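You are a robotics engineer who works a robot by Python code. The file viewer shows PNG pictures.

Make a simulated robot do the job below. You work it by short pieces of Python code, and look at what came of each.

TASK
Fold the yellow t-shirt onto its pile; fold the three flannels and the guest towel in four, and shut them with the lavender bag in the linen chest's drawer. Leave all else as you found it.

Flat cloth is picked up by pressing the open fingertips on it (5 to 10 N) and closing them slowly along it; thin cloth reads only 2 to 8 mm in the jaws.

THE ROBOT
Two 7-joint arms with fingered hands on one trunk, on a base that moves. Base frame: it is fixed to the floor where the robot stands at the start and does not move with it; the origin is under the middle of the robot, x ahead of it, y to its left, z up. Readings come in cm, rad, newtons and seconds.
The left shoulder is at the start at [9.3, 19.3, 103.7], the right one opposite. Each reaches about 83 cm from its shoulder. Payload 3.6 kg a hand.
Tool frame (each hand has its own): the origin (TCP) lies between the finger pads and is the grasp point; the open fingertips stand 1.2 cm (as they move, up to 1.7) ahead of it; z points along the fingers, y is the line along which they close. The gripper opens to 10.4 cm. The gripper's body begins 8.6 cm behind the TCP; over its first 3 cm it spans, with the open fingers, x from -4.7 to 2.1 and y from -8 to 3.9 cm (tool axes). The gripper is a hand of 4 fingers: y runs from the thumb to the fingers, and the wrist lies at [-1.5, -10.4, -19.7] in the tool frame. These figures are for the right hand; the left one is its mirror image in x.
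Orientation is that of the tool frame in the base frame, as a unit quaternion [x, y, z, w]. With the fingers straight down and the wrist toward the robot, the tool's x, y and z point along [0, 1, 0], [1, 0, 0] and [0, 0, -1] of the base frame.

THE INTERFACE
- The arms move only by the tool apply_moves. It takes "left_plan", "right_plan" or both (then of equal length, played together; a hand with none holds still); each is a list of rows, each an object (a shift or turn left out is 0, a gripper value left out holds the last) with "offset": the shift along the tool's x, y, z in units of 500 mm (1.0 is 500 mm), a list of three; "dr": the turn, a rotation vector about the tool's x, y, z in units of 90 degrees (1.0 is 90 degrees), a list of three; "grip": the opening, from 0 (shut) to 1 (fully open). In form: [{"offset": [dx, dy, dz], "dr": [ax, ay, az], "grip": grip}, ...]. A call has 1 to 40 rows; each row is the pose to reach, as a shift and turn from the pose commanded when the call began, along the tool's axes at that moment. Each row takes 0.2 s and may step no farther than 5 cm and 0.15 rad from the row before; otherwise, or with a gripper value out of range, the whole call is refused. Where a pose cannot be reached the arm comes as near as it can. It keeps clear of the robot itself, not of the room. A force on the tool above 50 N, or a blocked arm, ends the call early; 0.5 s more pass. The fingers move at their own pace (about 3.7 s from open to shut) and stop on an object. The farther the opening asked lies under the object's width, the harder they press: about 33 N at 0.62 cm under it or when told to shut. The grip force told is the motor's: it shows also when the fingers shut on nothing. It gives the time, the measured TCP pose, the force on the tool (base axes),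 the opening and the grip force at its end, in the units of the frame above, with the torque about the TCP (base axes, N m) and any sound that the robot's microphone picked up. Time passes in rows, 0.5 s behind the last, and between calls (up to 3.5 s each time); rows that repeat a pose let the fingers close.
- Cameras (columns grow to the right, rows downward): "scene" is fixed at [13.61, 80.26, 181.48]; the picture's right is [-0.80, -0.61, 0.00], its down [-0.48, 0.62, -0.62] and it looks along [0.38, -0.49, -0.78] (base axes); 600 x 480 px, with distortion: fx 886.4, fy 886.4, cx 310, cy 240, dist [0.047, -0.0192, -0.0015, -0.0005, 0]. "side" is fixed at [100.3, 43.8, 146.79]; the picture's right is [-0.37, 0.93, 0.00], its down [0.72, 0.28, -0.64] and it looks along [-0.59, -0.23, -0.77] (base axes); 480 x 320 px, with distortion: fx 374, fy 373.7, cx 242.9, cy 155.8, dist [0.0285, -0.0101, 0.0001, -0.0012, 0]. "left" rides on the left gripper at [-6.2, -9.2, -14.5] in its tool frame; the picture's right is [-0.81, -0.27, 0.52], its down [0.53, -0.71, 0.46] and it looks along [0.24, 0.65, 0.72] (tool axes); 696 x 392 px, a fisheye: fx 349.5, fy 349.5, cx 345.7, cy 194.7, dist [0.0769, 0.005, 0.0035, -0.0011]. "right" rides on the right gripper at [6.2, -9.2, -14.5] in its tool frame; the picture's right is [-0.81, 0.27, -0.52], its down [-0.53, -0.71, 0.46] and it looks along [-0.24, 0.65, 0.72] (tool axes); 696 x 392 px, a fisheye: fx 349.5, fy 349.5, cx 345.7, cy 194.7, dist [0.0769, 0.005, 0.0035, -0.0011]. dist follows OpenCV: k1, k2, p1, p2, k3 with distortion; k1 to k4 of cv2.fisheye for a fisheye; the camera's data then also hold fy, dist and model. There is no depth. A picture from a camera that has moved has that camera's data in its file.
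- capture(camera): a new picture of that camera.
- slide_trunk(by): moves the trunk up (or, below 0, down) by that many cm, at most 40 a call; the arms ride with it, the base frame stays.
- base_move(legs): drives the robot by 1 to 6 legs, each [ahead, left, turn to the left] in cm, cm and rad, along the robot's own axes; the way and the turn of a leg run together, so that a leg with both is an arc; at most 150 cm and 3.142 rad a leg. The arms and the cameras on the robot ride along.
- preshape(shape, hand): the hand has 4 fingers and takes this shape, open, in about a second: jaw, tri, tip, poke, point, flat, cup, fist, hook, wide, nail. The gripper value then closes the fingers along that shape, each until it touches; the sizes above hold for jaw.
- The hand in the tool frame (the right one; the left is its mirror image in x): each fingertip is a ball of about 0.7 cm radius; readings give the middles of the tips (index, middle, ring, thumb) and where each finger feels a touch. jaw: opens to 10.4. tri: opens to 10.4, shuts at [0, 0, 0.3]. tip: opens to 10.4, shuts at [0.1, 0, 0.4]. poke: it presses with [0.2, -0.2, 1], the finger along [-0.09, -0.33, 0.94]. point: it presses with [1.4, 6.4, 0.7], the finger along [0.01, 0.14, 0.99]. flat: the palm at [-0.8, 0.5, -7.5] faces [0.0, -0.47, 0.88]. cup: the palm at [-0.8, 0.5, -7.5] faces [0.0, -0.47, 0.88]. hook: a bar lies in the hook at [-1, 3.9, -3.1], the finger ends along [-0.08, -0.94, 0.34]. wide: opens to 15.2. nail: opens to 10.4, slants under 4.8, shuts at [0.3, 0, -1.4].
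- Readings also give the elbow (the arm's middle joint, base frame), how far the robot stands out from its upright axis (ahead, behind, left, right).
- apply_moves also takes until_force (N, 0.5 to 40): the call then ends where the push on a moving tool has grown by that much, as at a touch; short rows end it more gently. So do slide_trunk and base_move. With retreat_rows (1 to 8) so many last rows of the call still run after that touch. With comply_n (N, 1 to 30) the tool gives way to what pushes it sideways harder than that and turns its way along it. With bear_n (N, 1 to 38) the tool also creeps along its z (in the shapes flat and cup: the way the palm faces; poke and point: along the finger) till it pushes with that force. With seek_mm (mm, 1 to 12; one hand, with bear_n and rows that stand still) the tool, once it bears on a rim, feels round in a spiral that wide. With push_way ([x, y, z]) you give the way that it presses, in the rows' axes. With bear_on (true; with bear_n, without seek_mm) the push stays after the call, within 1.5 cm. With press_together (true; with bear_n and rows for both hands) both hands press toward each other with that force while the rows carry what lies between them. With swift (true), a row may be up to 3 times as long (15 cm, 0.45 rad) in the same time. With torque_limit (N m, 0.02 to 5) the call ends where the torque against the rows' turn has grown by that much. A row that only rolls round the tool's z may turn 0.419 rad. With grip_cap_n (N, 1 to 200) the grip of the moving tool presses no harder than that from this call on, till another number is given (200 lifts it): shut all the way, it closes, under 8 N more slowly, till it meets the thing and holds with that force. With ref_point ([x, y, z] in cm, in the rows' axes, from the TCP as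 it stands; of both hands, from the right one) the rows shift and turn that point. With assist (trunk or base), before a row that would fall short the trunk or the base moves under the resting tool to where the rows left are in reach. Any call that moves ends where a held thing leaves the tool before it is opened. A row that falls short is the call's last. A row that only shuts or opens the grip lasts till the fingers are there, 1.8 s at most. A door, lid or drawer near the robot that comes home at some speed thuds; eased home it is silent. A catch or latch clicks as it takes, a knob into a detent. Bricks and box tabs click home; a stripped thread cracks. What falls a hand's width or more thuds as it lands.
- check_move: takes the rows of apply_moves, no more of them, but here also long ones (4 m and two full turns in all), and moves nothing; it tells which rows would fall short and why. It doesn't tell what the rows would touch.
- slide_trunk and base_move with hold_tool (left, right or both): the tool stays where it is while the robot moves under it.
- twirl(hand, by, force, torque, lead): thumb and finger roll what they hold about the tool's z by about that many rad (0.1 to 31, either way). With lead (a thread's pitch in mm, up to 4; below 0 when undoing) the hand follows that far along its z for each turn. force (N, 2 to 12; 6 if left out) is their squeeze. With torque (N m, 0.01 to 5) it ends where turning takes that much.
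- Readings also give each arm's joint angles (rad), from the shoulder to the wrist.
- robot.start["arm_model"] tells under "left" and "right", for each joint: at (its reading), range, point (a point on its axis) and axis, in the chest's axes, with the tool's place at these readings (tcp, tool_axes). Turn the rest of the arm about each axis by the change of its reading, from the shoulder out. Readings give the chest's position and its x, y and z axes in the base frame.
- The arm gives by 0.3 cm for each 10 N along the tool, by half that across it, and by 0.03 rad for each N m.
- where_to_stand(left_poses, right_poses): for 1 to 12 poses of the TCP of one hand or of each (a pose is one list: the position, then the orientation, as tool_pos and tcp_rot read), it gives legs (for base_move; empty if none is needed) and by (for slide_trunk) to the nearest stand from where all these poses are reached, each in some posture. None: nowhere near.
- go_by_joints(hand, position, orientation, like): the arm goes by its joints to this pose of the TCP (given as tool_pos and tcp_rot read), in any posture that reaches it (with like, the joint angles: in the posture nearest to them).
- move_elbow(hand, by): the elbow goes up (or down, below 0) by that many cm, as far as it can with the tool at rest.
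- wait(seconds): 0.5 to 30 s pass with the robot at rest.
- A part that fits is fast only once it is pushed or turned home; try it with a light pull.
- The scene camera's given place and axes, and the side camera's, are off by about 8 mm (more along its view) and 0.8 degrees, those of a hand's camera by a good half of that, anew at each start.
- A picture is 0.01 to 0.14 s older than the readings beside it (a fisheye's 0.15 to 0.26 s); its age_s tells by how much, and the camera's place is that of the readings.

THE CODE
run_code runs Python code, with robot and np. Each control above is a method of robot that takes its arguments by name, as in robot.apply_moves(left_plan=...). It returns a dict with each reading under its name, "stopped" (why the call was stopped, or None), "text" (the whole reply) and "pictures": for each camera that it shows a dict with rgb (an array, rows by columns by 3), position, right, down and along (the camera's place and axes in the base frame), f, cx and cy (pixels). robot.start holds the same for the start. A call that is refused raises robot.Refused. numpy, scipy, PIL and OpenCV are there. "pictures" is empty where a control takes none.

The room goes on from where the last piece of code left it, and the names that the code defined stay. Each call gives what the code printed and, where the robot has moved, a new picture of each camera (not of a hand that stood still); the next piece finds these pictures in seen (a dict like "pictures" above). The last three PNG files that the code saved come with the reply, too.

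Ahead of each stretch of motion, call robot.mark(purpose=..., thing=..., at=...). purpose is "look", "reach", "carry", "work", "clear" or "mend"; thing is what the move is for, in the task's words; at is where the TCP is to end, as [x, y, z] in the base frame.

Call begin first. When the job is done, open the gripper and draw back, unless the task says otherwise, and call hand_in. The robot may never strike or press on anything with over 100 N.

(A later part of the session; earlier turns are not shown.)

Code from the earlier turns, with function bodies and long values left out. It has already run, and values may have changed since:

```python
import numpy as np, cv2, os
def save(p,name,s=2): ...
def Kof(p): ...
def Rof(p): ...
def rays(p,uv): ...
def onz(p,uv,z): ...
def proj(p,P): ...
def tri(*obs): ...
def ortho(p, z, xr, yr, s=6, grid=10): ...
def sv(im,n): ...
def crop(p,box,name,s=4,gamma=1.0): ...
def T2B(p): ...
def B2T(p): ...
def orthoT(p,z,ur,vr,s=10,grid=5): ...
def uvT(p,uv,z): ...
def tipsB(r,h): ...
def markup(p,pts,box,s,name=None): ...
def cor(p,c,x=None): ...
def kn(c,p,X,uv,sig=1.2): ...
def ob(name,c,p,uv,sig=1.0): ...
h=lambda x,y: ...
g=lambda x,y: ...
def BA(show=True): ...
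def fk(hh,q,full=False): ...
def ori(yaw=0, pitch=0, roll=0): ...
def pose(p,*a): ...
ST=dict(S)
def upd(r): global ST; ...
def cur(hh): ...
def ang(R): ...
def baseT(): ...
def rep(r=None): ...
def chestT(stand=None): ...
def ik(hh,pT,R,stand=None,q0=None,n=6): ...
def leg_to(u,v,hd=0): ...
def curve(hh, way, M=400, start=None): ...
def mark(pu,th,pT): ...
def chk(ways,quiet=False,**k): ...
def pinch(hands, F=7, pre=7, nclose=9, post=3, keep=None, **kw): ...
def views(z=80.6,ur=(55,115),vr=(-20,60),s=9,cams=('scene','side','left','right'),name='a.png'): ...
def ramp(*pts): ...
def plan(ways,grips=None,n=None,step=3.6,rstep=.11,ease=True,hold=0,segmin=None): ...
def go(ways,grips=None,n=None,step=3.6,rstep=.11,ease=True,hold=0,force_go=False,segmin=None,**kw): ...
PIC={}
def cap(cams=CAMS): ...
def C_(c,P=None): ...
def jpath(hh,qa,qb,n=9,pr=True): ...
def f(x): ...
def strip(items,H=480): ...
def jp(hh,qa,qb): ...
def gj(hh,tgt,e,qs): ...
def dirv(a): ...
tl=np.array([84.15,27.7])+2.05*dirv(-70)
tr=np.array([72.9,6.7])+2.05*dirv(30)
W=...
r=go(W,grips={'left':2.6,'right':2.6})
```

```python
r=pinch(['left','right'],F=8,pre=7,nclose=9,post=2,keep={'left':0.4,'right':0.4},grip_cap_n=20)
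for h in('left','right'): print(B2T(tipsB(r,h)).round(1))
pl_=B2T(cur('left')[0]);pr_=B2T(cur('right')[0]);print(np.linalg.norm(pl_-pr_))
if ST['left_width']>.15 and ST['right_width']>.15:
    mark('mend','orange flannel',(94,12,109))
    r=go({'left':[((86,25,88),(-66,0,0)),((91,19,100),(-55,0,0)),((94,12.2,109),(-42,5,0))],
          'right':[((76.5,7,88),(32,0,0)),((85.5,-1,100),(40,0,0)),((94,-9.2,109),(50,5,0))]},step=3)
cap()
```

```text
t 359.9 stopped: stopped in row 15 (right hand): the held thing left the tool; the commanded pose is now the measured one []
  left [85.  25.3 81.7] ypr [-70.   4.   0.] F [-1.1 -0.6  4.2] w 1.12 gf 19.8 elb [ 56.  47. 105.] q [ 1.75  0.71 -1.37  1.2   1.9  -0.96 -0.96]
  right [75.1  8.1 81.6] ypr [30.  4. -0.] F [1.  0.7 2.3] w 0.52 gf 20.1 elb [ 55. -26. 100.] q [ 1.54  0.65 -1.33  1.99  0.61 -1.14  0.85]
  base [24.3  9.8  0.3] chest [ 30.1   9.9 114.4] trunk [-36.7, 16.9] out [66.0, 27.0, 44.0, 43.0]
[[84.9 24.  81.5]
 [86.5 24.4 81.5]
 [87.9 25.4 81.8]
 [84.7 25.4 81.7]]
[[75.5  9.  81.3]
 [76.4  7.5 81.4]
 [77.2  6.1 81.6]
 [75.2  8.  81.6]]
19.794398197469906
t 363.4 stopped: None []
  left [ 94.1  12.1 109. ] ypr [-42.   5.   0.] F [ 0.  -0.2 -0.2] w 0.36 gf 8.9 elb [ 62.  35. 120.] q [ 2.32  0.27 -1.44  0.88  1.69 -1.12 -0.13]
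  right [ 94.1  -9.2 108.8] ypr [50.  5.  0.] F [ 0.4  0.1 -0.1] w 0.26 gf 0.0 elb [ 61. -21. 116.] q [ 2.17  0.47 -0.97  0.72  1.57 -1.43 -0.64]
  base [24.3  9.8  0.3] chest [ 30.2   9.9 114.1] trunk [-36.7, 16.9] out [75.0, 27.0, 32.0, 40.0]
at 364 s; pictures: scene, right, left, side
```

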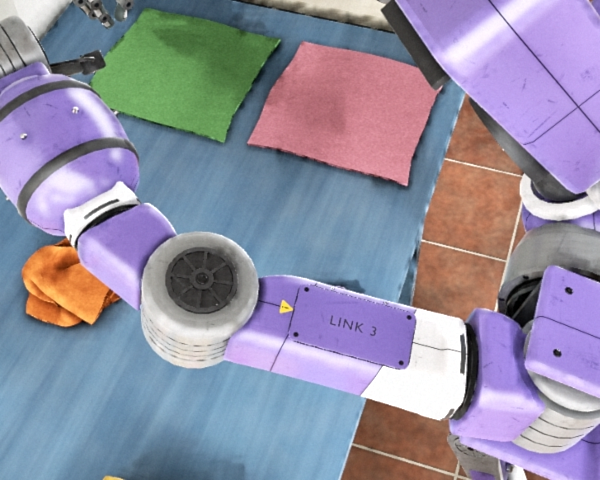

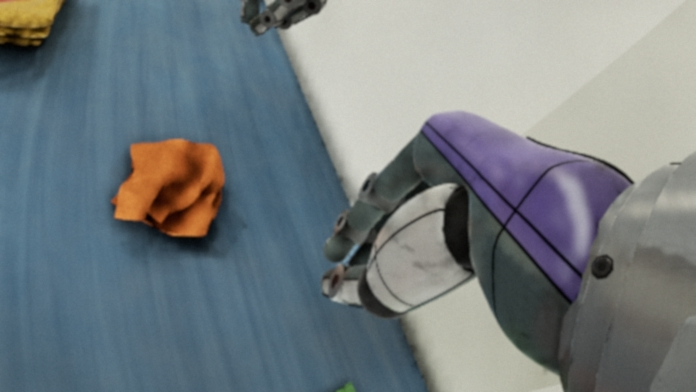

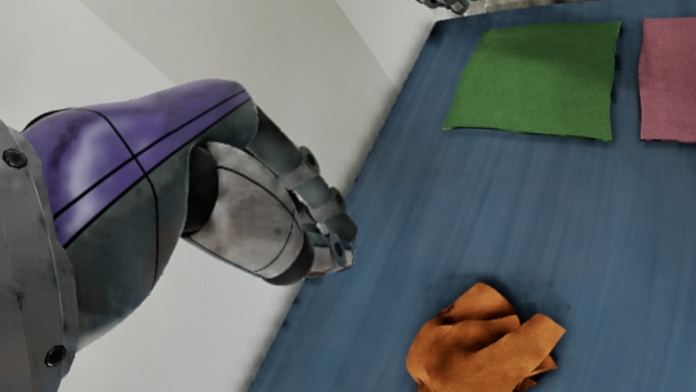

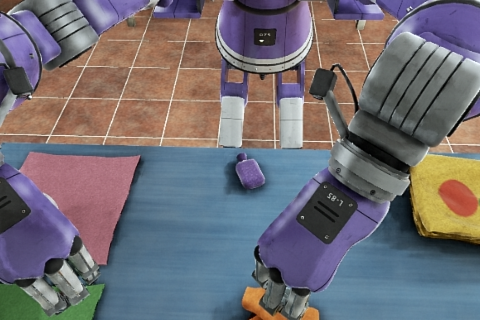

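```python
views(81.5,(78,102),(4,28),24)
sv(np.hstack([strip([(PIC['left'],(390,265,590,392))],480),strip([(PIC['right'],(95,120,245,255))],480)]),'b.png')
crop(PIC['scene'],(5,220,140,345),'c.png',6,0.9)
```

```text
at 364 s; pictures: a.png, b.png, c.png
```

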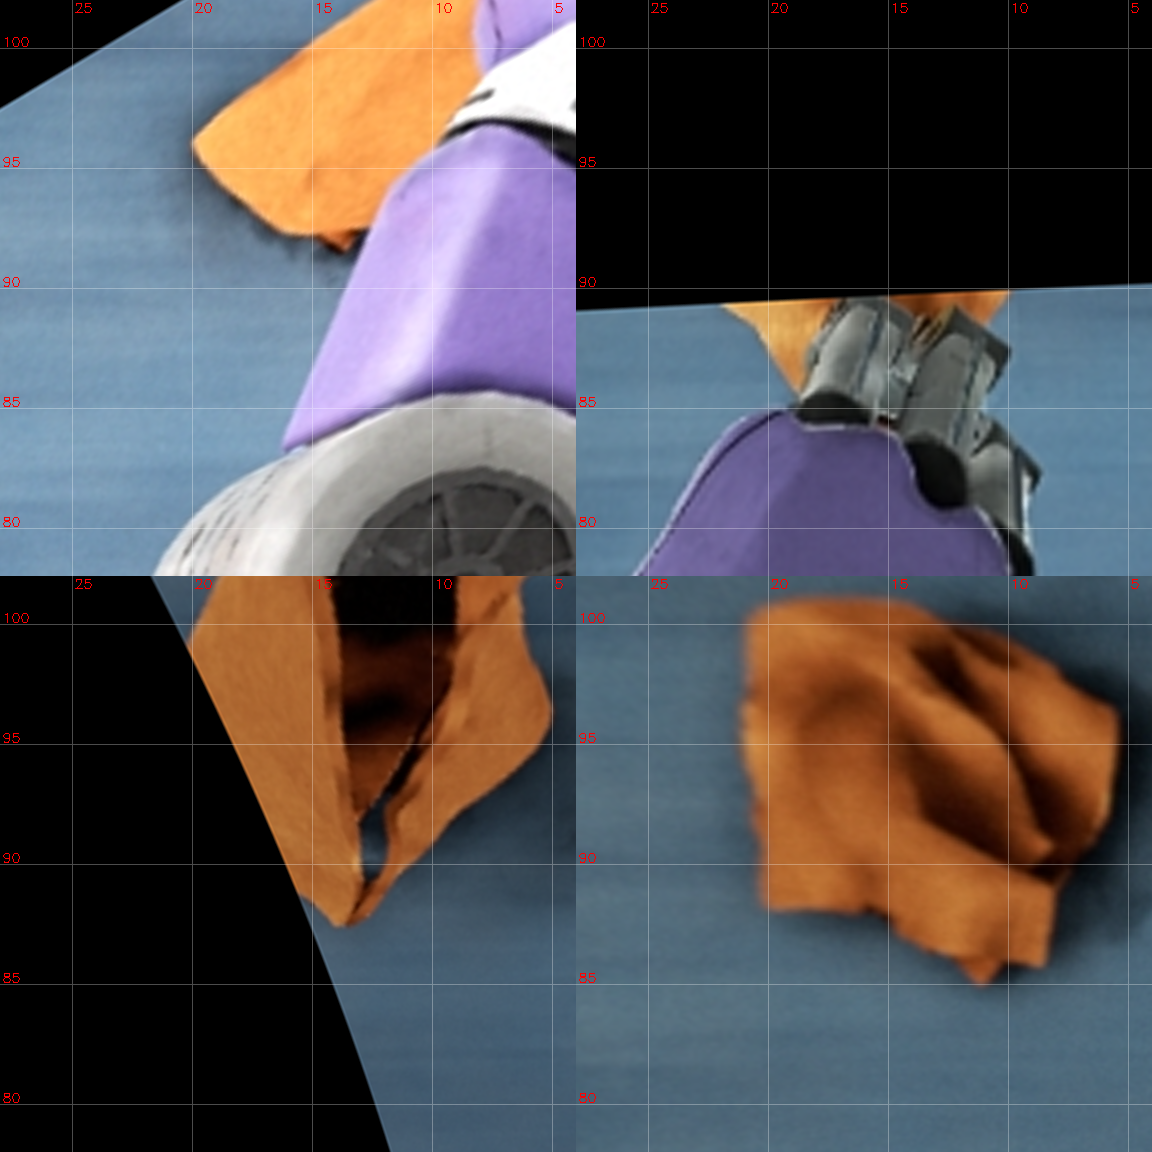

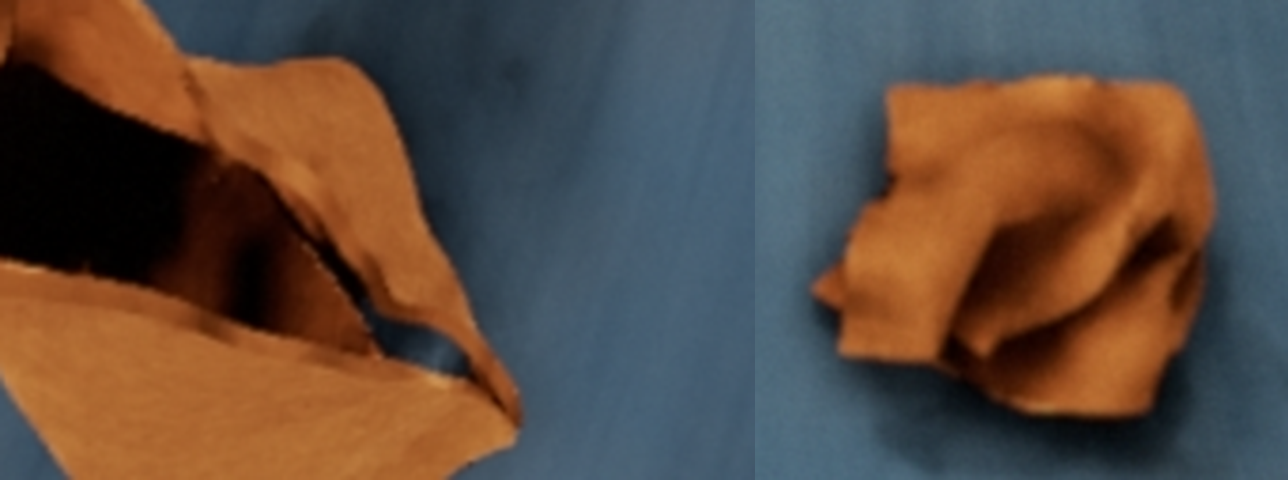

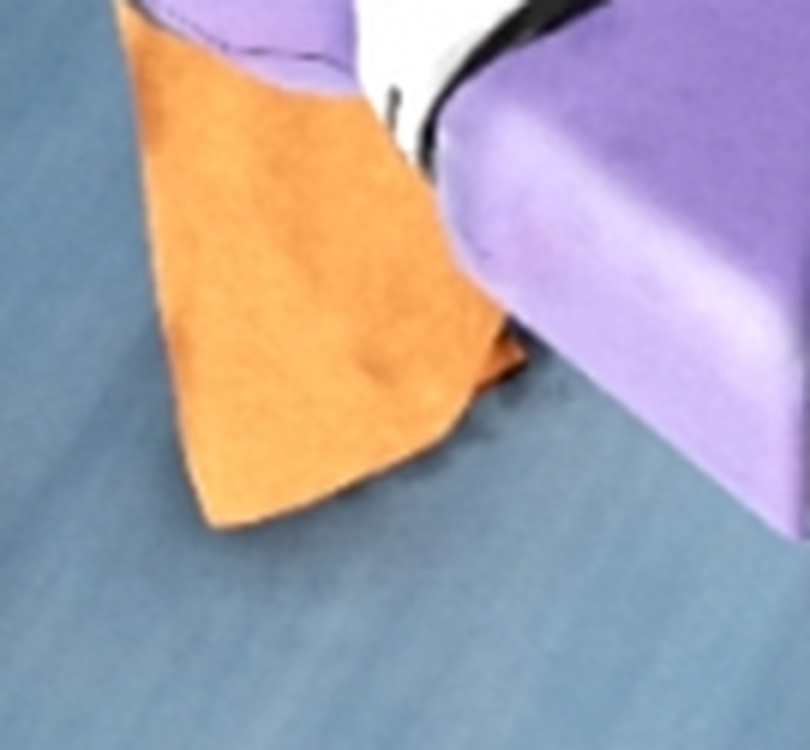

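```python
cap()
views(81.5,(78,104),(2,28),22)
sv(np.hstack([strip([(PIC['left'],(390,265,590,392))],480),strip([(PIC['right'],(95,120,245,255))],480)]),'b.png')
crop(PIC['scene'],(5,220,140,345),'c.png',6,0.9)
```

```text
at 365 s; pictures: a.png, b.png, c.png
```

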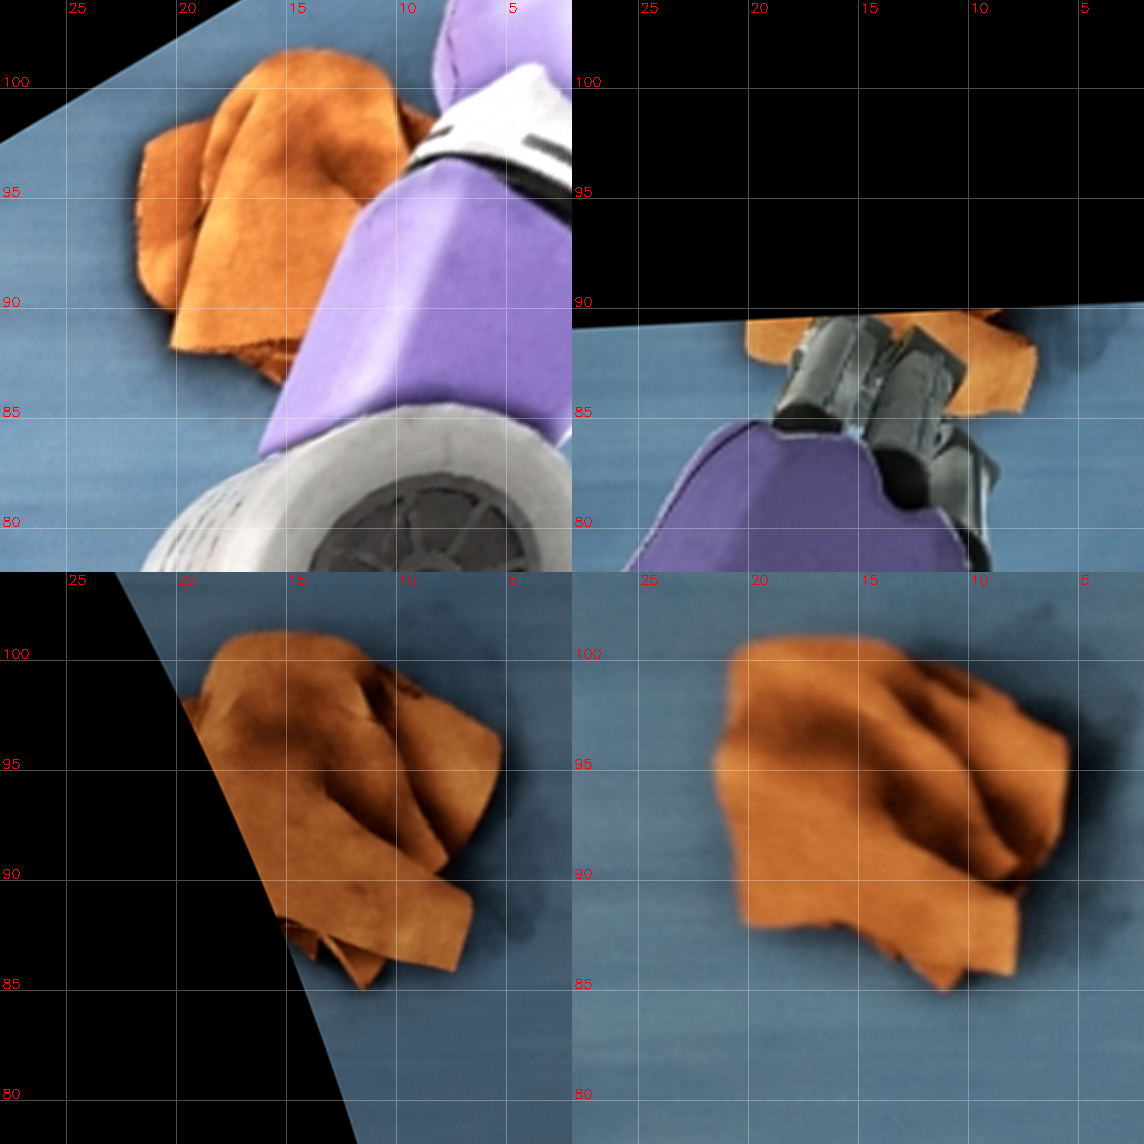

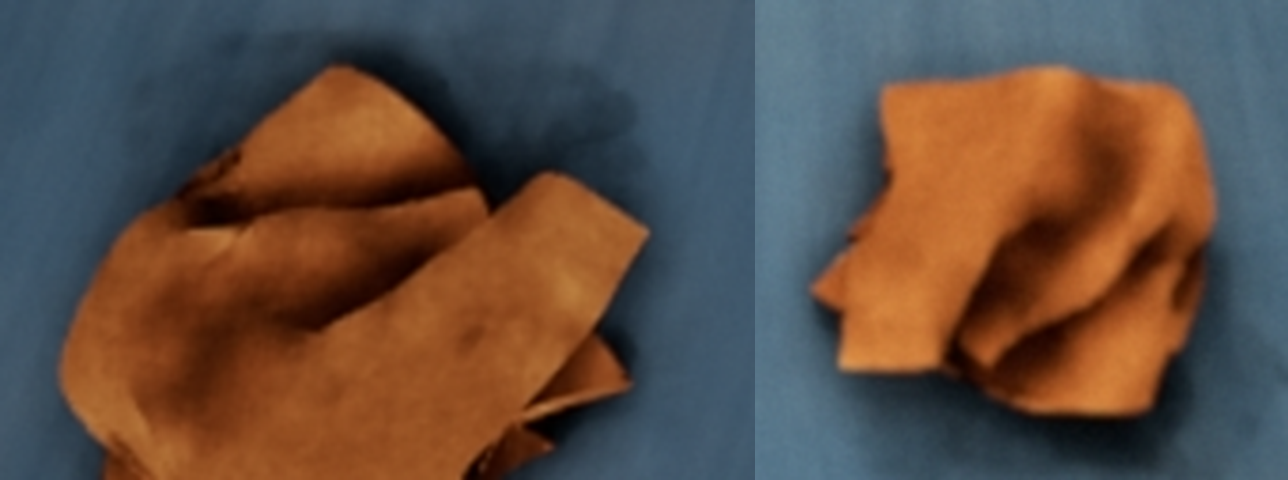

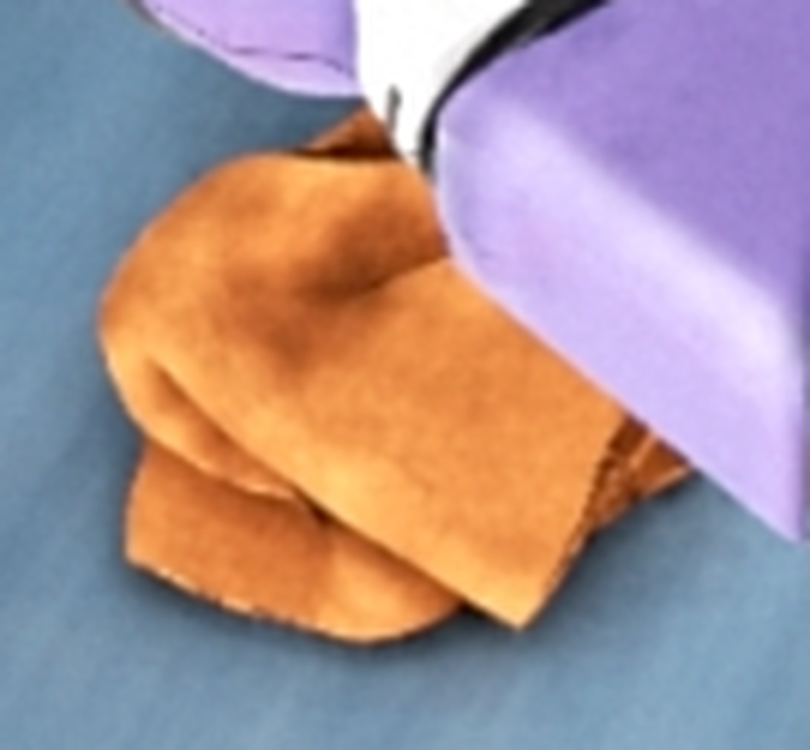

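```python
L=C_('left');R=C_('right');S=C_('scene');D=C_('side')
for n,o in [('Q',((L,(561.4,326.4)),(R,(118.9,223.5)))),('fold',((L,(535,310.8)),(R,(147,224)))),('low',((L,(557,366.5)),(R,(111,201)))),('low2',((L,(537,383.5)),(R,(121,186.5)))),('foldL',((S,(91.7,324.5)),(R,(131,144.5)))),('lobe',((L,(480,282.5)),(R,(206,236))))]:
    X,e=tri(*o);print(n,B2T(X).round(1),e)
def gap(r,h):
    f=np.array(r[h+'_fingertips']);return round(float(min(f[0,1],f[1,1])-f[3,1]),2), round(float(f[3,2]),2)
def pinch2(hands,**k):
    r=pinch(hands,**k)
    ok=r.get('stopped') is None
    for h in hands:
        g=gap(r,h);print(h,'gap,thumb z',g,B2T(tipsB(r,h)).round(1).tolist());ok=ok and g[0]>1.1
    print('HOLD OK' if ok else 'HOLD DOUBTFUL');return ok
print(r['text'][:1500])
```

```text
Q [85.7  7.5 82.2] [0.03, 0.03]
fold [88.9  6.9 82.9] [0.08, 0.08]
low [85.  11.4 80.9] [0.02, 0.02]
low2 [86.4 13.8 80.6] [0.05, 0.05]
foldL [88.1 20.2 81.4] [0.08, 0.08]
lobe [96.3  5.3 81.6] [0.12, 0.12]
time: 363.4
left_tool_pos: [85.06, 42.13, 108.95]
left_tcp_rot: [0.834, 0.55, 0.025, 0.033]
left_force: [0.1, -0.2, -0.2]
left_torque: [0.02, 0.02, 0.0]
left_width: 0.36
left_finger_force: 8.9
left_shape: jaw
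left_fingertips: [[-0.55, 0.67, 0.3], [1.13, 0.9, 0.46], [2.83, 0.48, -0.01], [-0.1, -0.19, 0.05]]
left_joint angles: [2.318, 0.272, -1.438, 0.878, 1.689, -1.121, -0.127]
left_elbow: [47.1, 53.2, 119.9]
right_tool_pos: [91.98, 21.92, 108.79]
right_tcp_rot: [0.18, 0.983, 0.042, 0.007]
right_force: [0.4, 0.2, -0.1]
right_torque: [-0.02, 0.04, 0.02]
right_width: 0.26
right_finger_force: 0.0
right_shape: jaw
right_fingertips: [[0.65, 0.91, 0.47], [-1.11, 0.78, 0.4], [-2.7, 0.86, 0.03], [-0.01, -0.95, 0.28]]
right_joint angles: [2.169, 0.473, -0.974, 0.721, 1.566, -1.429, -0.639]
right_elbow: [64.5, -0.3, 116.5]
left joints allow a turn about the tool's z of: [0.349, -1.571]
right joints allow a turn about the tool's z of: [2.094, -0.175]
trunk travel left (down, up): [-36.7, 16.9]
robot x, y, heading: [19.8, 17.18, 0.336]
stands out: [75.0, 27.0, 32.0, 40.0]
chest position: [25.38, 19.2, 114.11]
chest axes: [[0.8106, 0.2842, -0.512], [-0.3308, 0.9437, 0.0], [0.4831, 0.1694, 0.859]]
at 365 s; pictures: none, as the robot has not moved
```

```python
th=np.array([86.3,9.2]); t=th+2.15*dirv(-47)
mark('mend','orange flannel',(*t,81.3))
W={'left':[((t[0]+.3,t[1],89),(-47,2,0)),((*t,82.3),(-47,2,0))],'right':[((85,-10,98),(47,2,0)),((83,-10,94),(45,0,0))]}
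r=go(W,grips={'left':2.8,'right':3.0})
cap(['left','right']); 
sv(np.hstack([strip([(PIC['left'],(230,120,500,392))],600),strip([(PIC['right'],(130,20,400,292))],600)]),'b.png')
```

```text
t 367.5 stopped: None []
  left [87.7  7.5 82.4] ypr [-46.   2.  -0.] F [ 0.2 -0.1  0.2] w 2.86 gf 0.0 elb [ 61.  37. 108.] q [ 1.92  0.35 -1.66  1.24  1.37 -0.69  0.15]
  right [ 83. -10.  94.] ypr [45. -0. -0.] F [ 0.6 -0.   0. ] w 2.89 gf 0.1 elb [ 52. -33. 107.] q [ 1.74  0.92 -1.04  1.62  1.46 -1.18 -0.16]
  base [24.3  9.8  0.3] chest [ 30.2   9.9 114.4] trunk [-36.7, 16.9] out [70.0, 27.0, 34.0, 50.0]
at 367 s; pictures: scene, right, left, side, b.png
```

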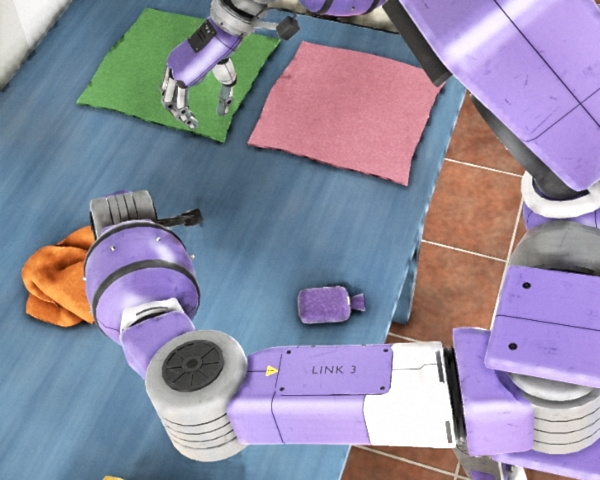

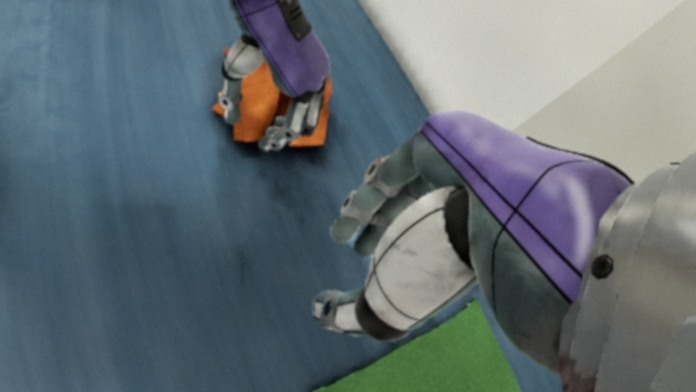

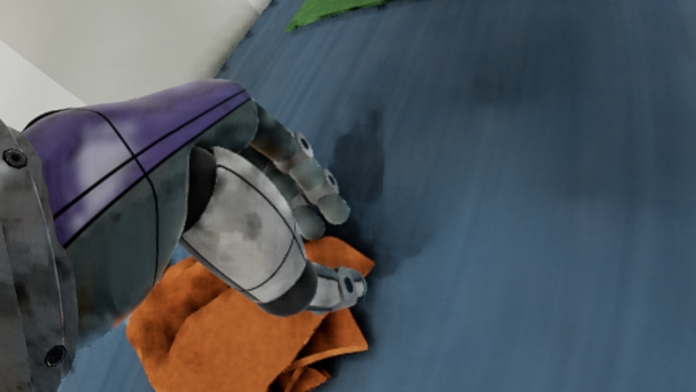

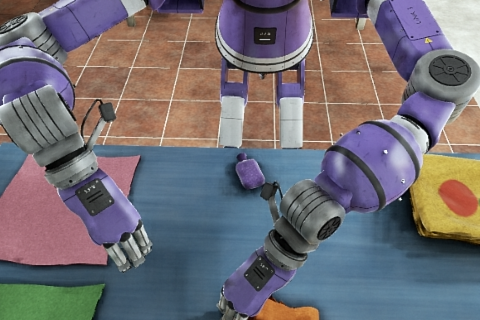

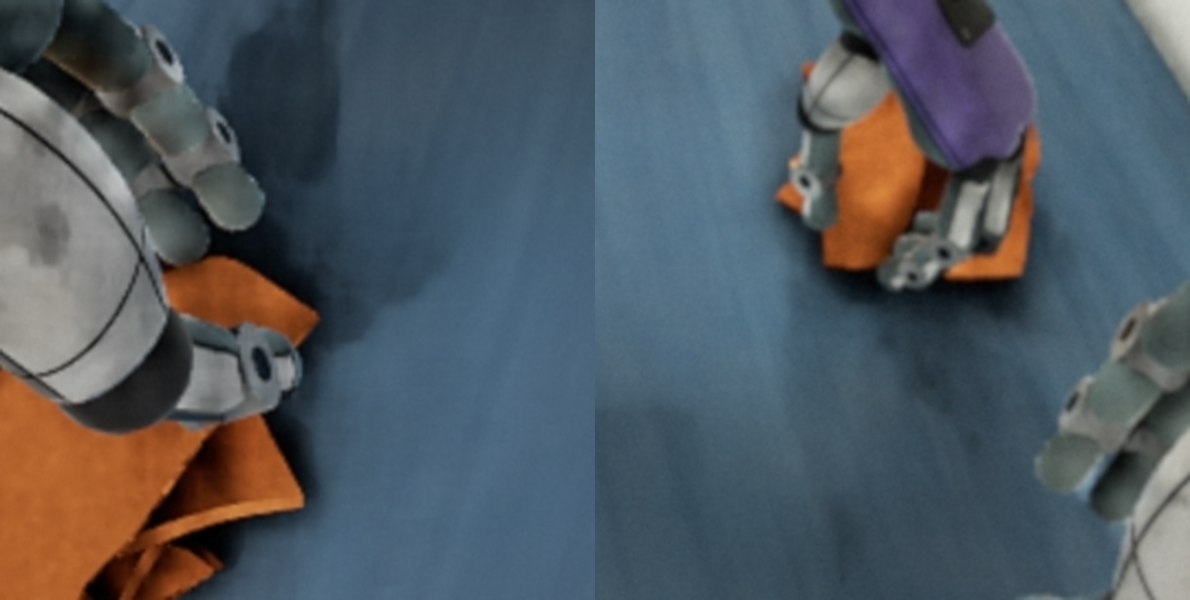

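```python
ok=pinch2(['left'],F=9,pre=7,nclose=9,post=2,keep={'left':-0.4},grip_cap_n=20)
cap(['left','right']); 
sv(np.hstack([strip([(PIC['left'],(230,120,500,392))],600),strip([(PIC['right'],(130,20,400,292))],600)]),'b.png')
```

```text
t 372.2 stopped: None [('left_touch', [[-0.94, 1.03, 1.13], [0.66, 0.89, 1.09], None, None])]
  left [87.6  7.7 81.1] ypr [-47.   3.  -0.] F [ 2.5 -1.3  9.1] w 0.78 gf 20.6 elb [ 61.  37. 107.] q [ 1.89  0.35 -1.66  1.23  1.35 -0.67  0.14]
  right [ 82.9 -10.   94. ] ypr [45. -0. -0.] F [ 0.6 -0.  -0.2] w 2.89 gf 0.1 elb [ 52. -33. 107.] q [ 1.74  0.92 -1.04  1.62  1.46 -1.18 -0.16]
  base [24.3  9.8  0.3] chest [ 30.1   9.9 114.4] trunk [-36.7, 16.9] out [69.0, 27.0, 34.0, 50.0]
left gap,thumb z (1.54, 0.11) [[87.8, 6.5, 80.8], [89.1, 7.6, 80.9], [90.0, 9.1, 81.1], [87.1, 8.0, 81.0]]
HOLD OK
at 372 s; pictures: scene, left, side, b.png
```

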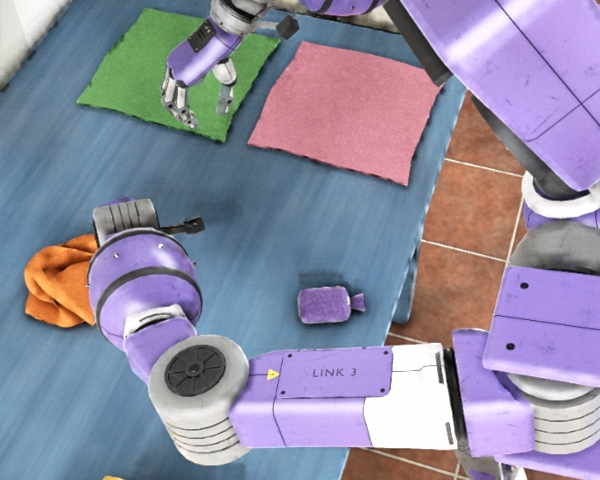

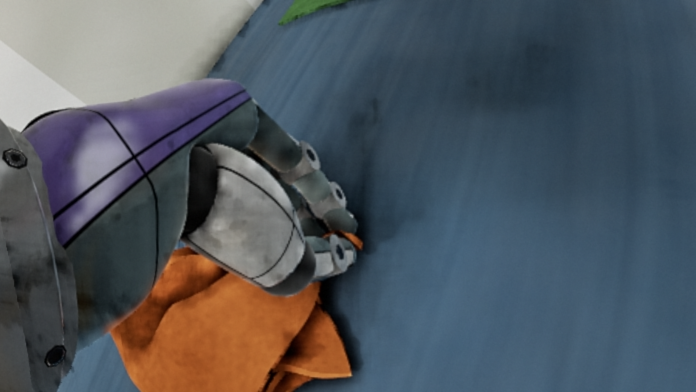

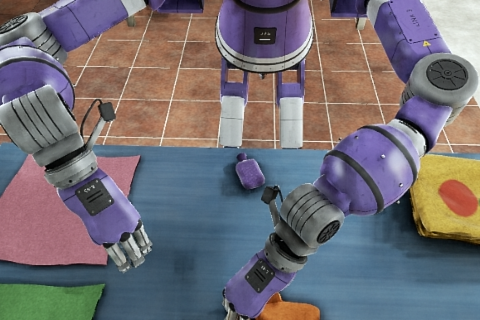

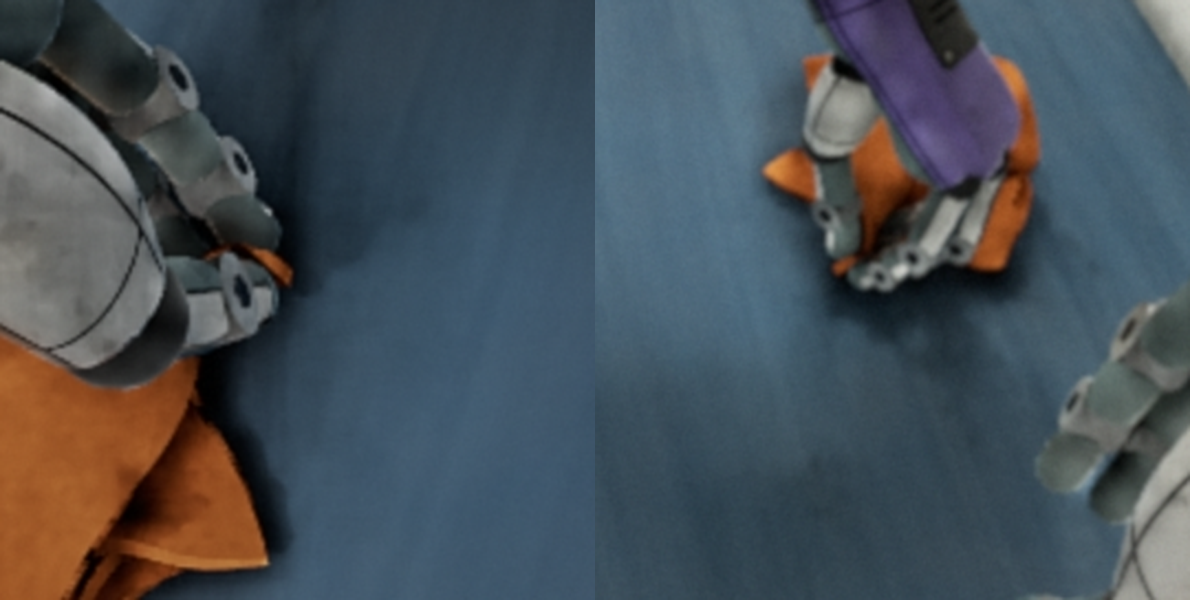

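```python
mark('mend','orange flannel',(88,29,96))
r=go({'left':[((88,10,90),(-47,0,0)),((88.5,18,97),(-45,0,0)),((88,29,96),(-40,0,0))],
      'right':[((82,-8,94),(45,0,0)),((81,-5,94),(42,0,0)),((80,-1,93),(40,0,0))]},step=2.8)
cap()
views(80.6,(72,108),(0,36),16)
```

```text
t 375.4 stopped: None []
  left [87.9 29.1 95.9] ypr [-40.  -1.  -0.] F [ 0.1 -0.3 -0.1] w 0.73 gf 19.9 elb [ 55.  50. 114.] q [ 2.12  0.81 -1.52  1.38  1.67 -1.   -0.16]
  right [80. -1. 93.] ypr [40.  0.  0.] F [ 0.6 -0.3  0. ] w 2.89 gf 0.0 elb [ 54. -30. 106.] q [ 1.75  0.82 -1.12  1.84  1.22 -1.18  0.26]
  base [24.3  9.8  0.3] chest [ 30.2   9.9 114.3] trunk [-36.7, 16.9] out [70.0, 27.0, 46.0, 48.0]
at 376 s; pictures: scene, right, left, side, a.png
```

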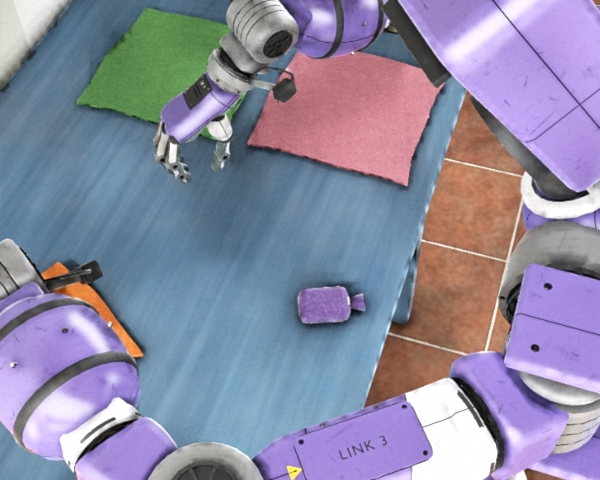

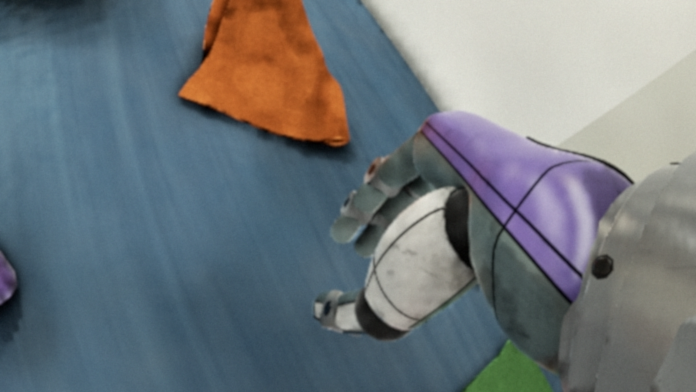

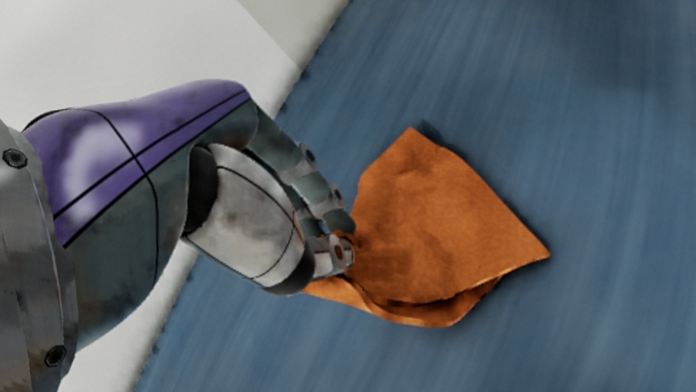

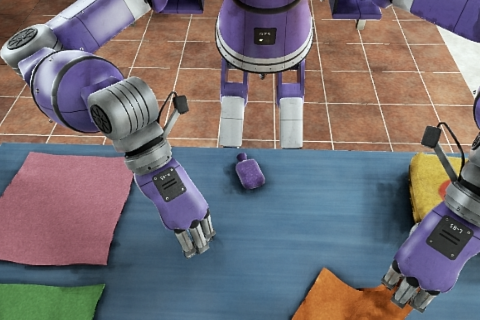

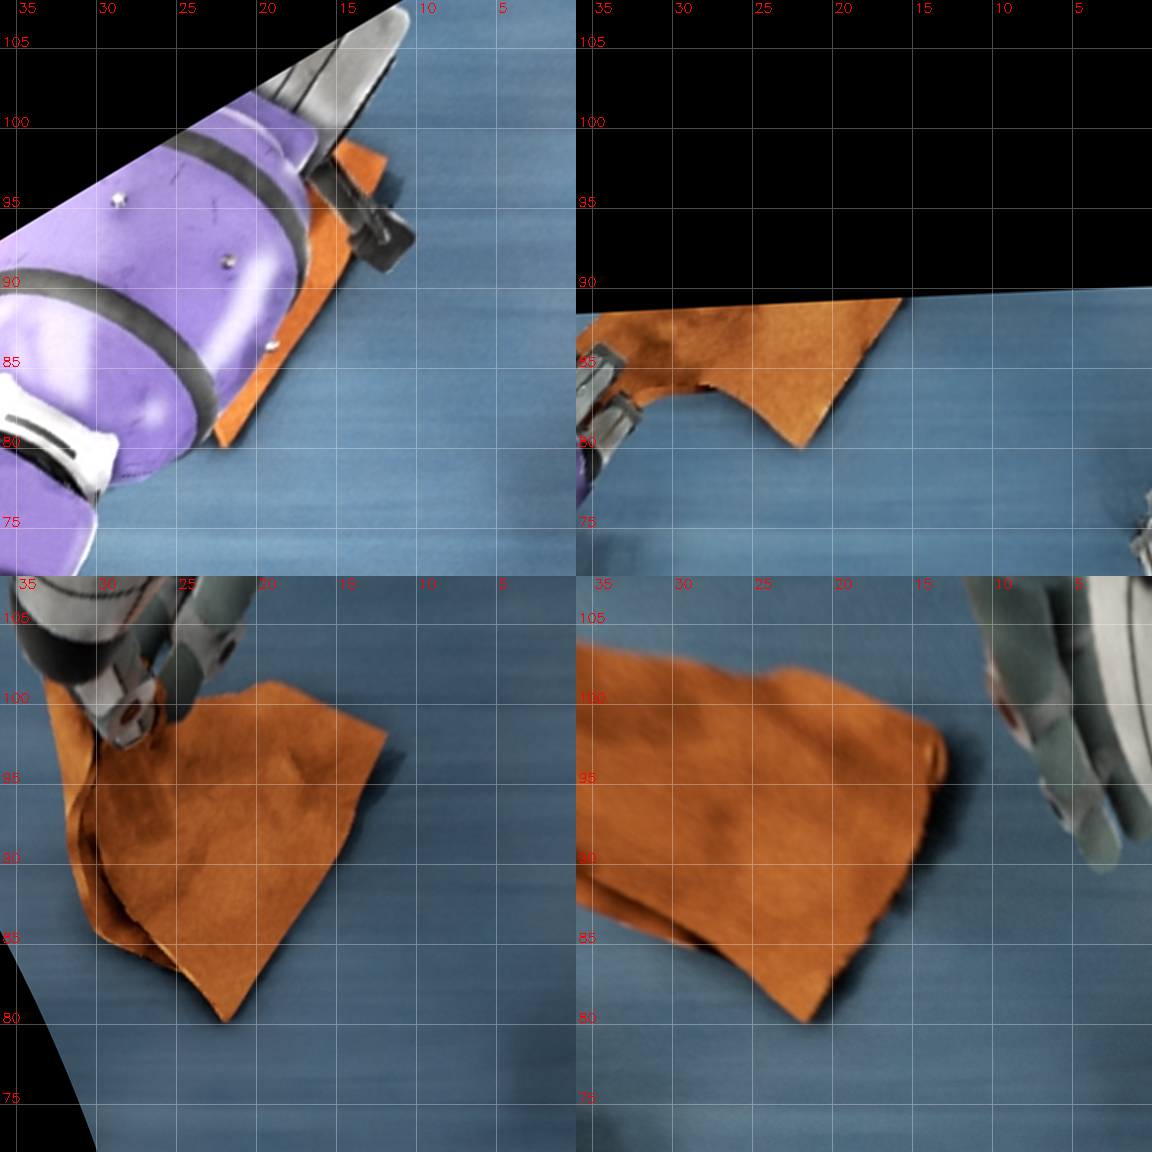

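```python
mark('mend','orange flannel',(81,20,88))
r=go({'left':[((91,37,92),(-40,0,0))],'right':[((80,18,89),(25,2,0))]},step=3)
cap()
views(80.5,(72,108),(6,42),16,cams=('side','left','right'))
```

```text
t 377.9 stopped: None []
  left [90.9 37.  92.1] ypr [-40.   0.  -0.] F [ 0.1 -0.3 -0.2] w 0.73 gf 20.2 elb [ 55.  50. 112.] q [ 2.01  0.8  -1.44  1.08  1.78 -1.01 -0.51]
  right [80. 18. 89.] ypr [25.  2. -0.] F [ 0.6 -0.2 -0.1] w 2.89 gf 0.0 elb [ 61. -15. 103.] q [ 1.74  0.27 -1.27  1.68  0.71 -1.36  0.89]
  base [24.3  9.8  0.3] chest [ 30.2   9.9 114.4] trunk [-36.7, 16.9] out [73.0, 27.0, 47.0, 31.0]
at 378 s; pictures: scene, right, left, side, a.png
```

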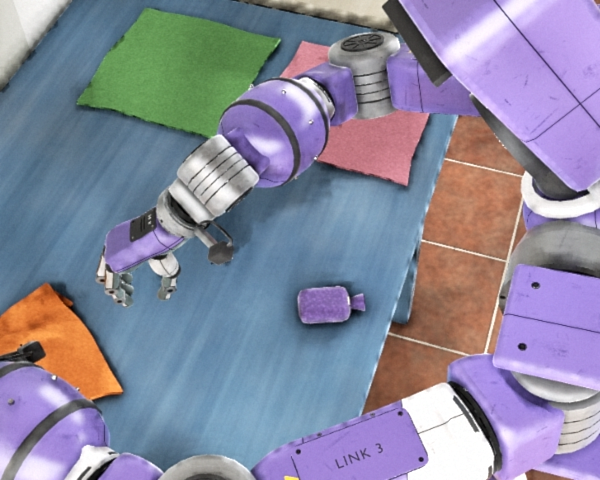

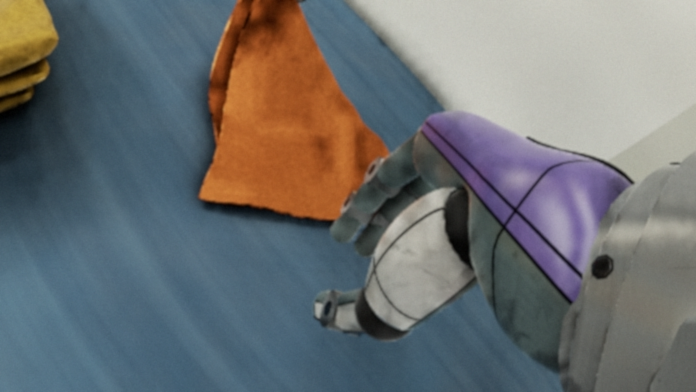

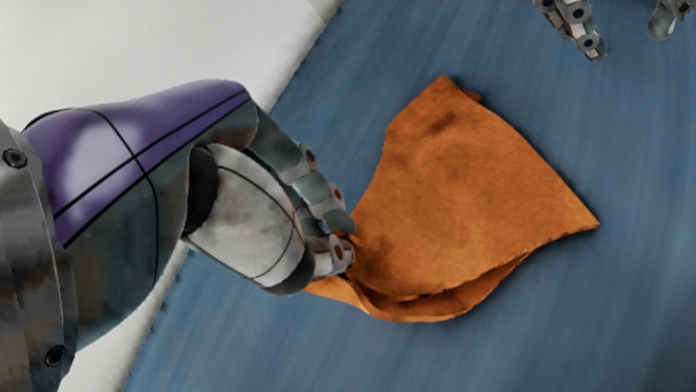

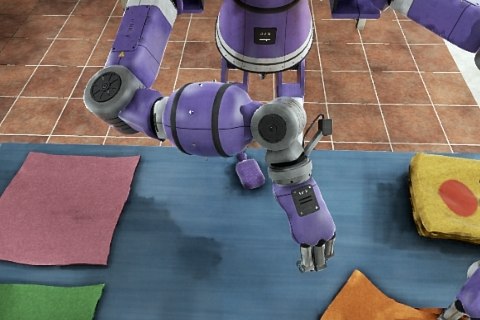

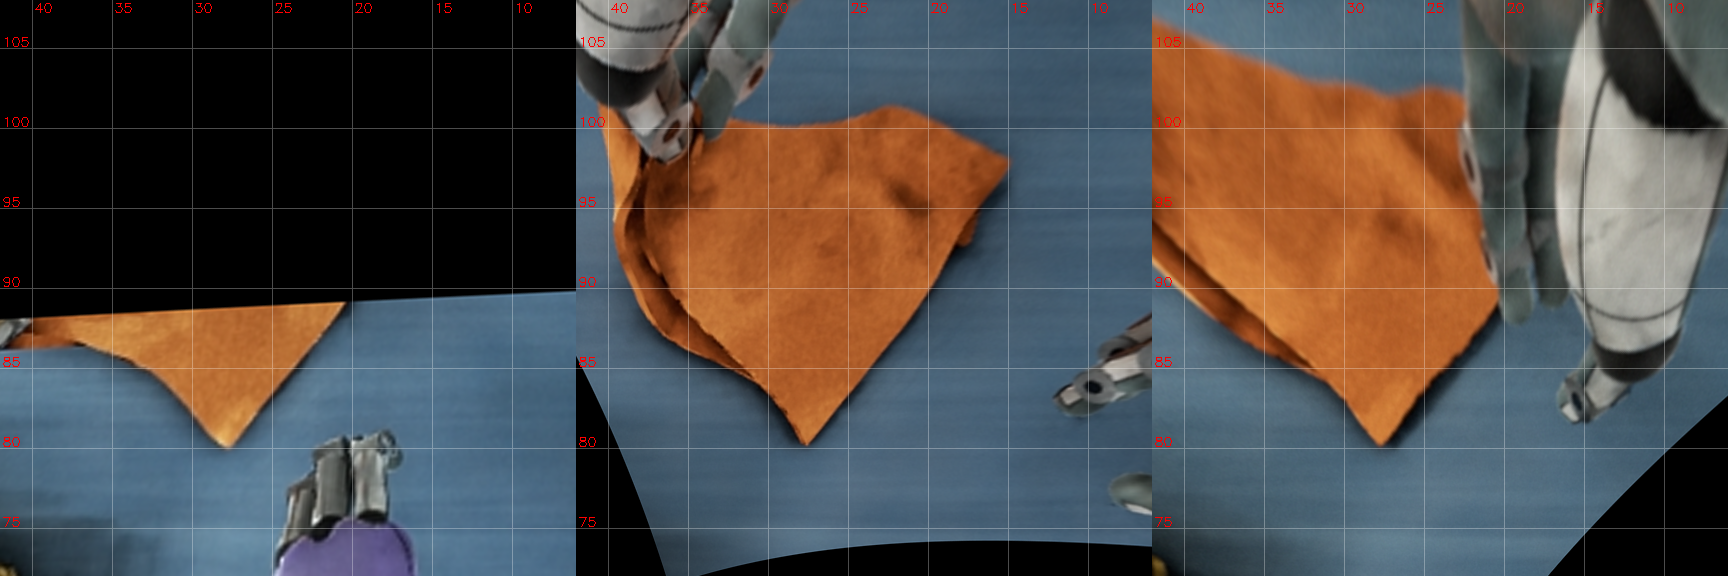

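```python
t=np.array([80.6,27.8])+2.15*dirv(10)
mark('mend','orange flannel',(*t,81.3))
r=go({'right':[((t[0]-.5,t[1]-1,85.5),(12,4,0)),((*t,82.2),(10,4.5,0))]})
ok=pinch2(['right'],F=9,pre=7,nclose=9,post=2,keep={'right':0.0},grip_cap_n=20)
cap(['left','right']); 
sv(np.hstack([strip([(PIC['left'],(330,60,696,392))],600),strip([(PIC['right'],(130,60,430,360))],600)]),'b.png')
```

```text
t 379.6 stopped: None []
  left [91. 37. 92.] ypr [-40.   0.  -0.] F [ 0.2 -0.3 -0.3] w 0.73 gf 19.6 elb [ 55.  50. 112.] q [ 2.01  0.8  -1.44  1.08  1.78 -1.01 -0.51]
  right [82.8 28.2 82.2] ypr [10.  5.  0.] F [ 0.5 -0.2  0.1] w 2.89 gf 0.1 elb [ 61.  -2. 103.] q [ 1.76 -0.13 -1.52  1.17  0.54 -1.24  1.26]
  base [24.3  9.8  0.3] chest [ 30.2   9.9 114.4] trunk [-36.7, 16.9] out [73.0, 27.0, 47.0, 26.0]
t 384.5 stopped: None []
  left [90.9 37.  92. ] ypr [-40.   0.  -0.] F [ 0.2 -0.4 -0.2] w 0.73 gf 19.7 elb [ 55.  50. 112.] q [ 2.01  0.8  -1.44  1.08  1.78 -1.01 -0.51]
  right [83.  28.3 81.5] ypr [10.  5.  0.] F [1.3 0.3 9.3] w 0.31 gf 20.2 elb [ 61.  -2. 103.] q [ 1.75 -0.14 -1.52  1.14  0.52 -1.22  1.25]
  base [24.3  9.8  0.3] chest [ 30.1   9.9 114.4] trunk [-36.7, 16.9] out [72.0, 27.0, 47.0, 26.0]
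right gap,thumb z (0.4, -0.14) [[83.6, 29.0, 81.3], [83.8, 27.3, 81.4], [83.9, 25.7, 81.5], [83.2, 28.3, 81.7]]
HOLD DOUBTFUL
at 385 s; pictures: scene, right, side, b.png
```

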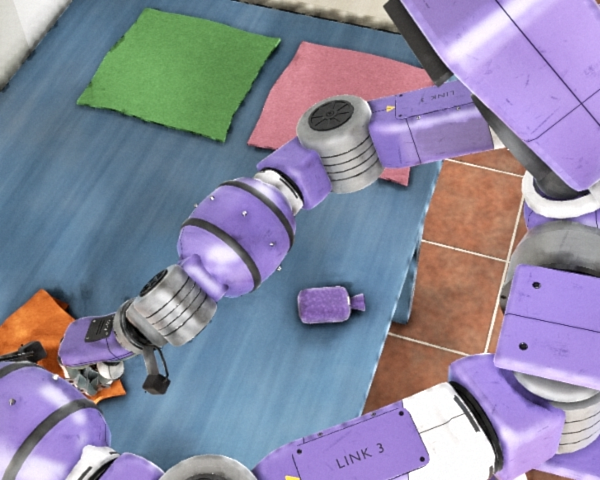

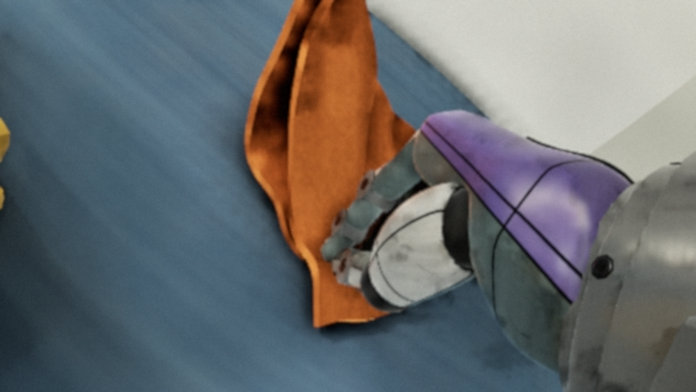

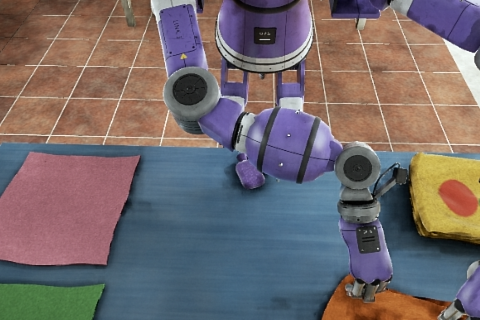

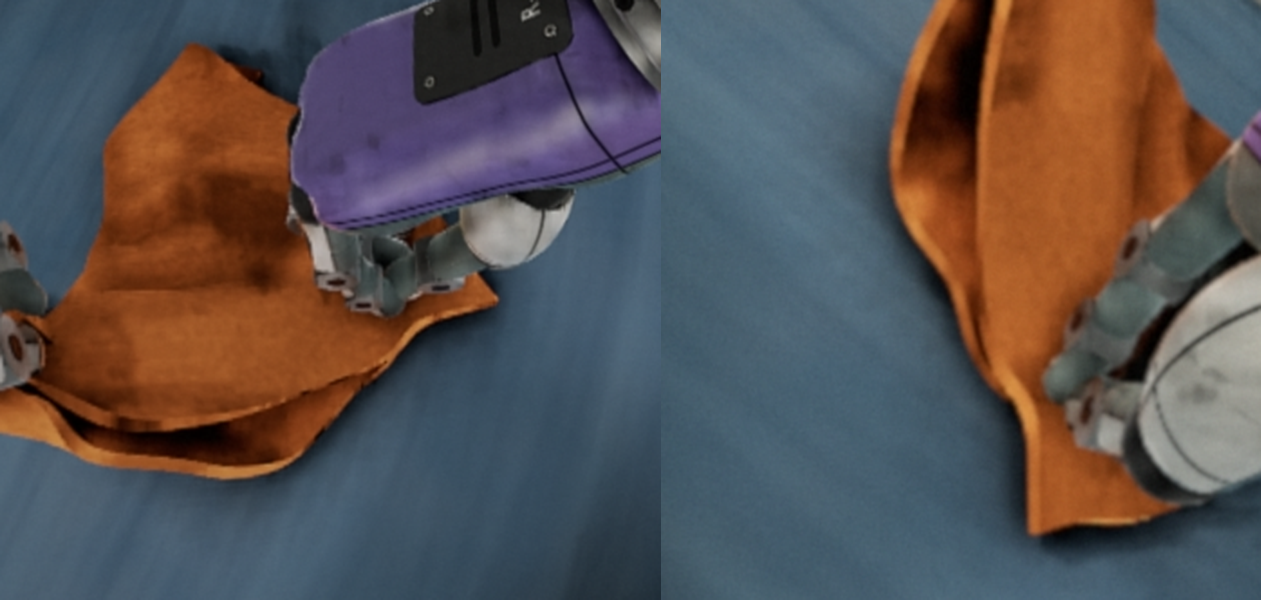

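```python
R=C_('right');L=C_('left')
print(B2T(tri((R,(315.5,328.5)),(L,(605.5,228)))[0]).round(1))
for px in [(315.5,328.5),(383,318),(311,262),(298,256),(270,205)]: print(px,uvT(R,px,80.5))
print(uvT(L,(605.5,228),80.5))
views(80.5,(74,98),(16,40),24,cams=('left','right'))
```

```text
[79.6 27.8 80.4]
(315.5, 328.5) [[79.6 27.7 80.5]]
(383, 318) [[82.5 24.5 80.5]]
(311, 262) [[82.6 29.6 80.5]]
(298, 256) [[82.4 30.4 80.5]]
(270, 205) [[83.9 33.2 80.5]]
[[79.6 27.9 80.5]]
at 385 s; pictures: a.png
```

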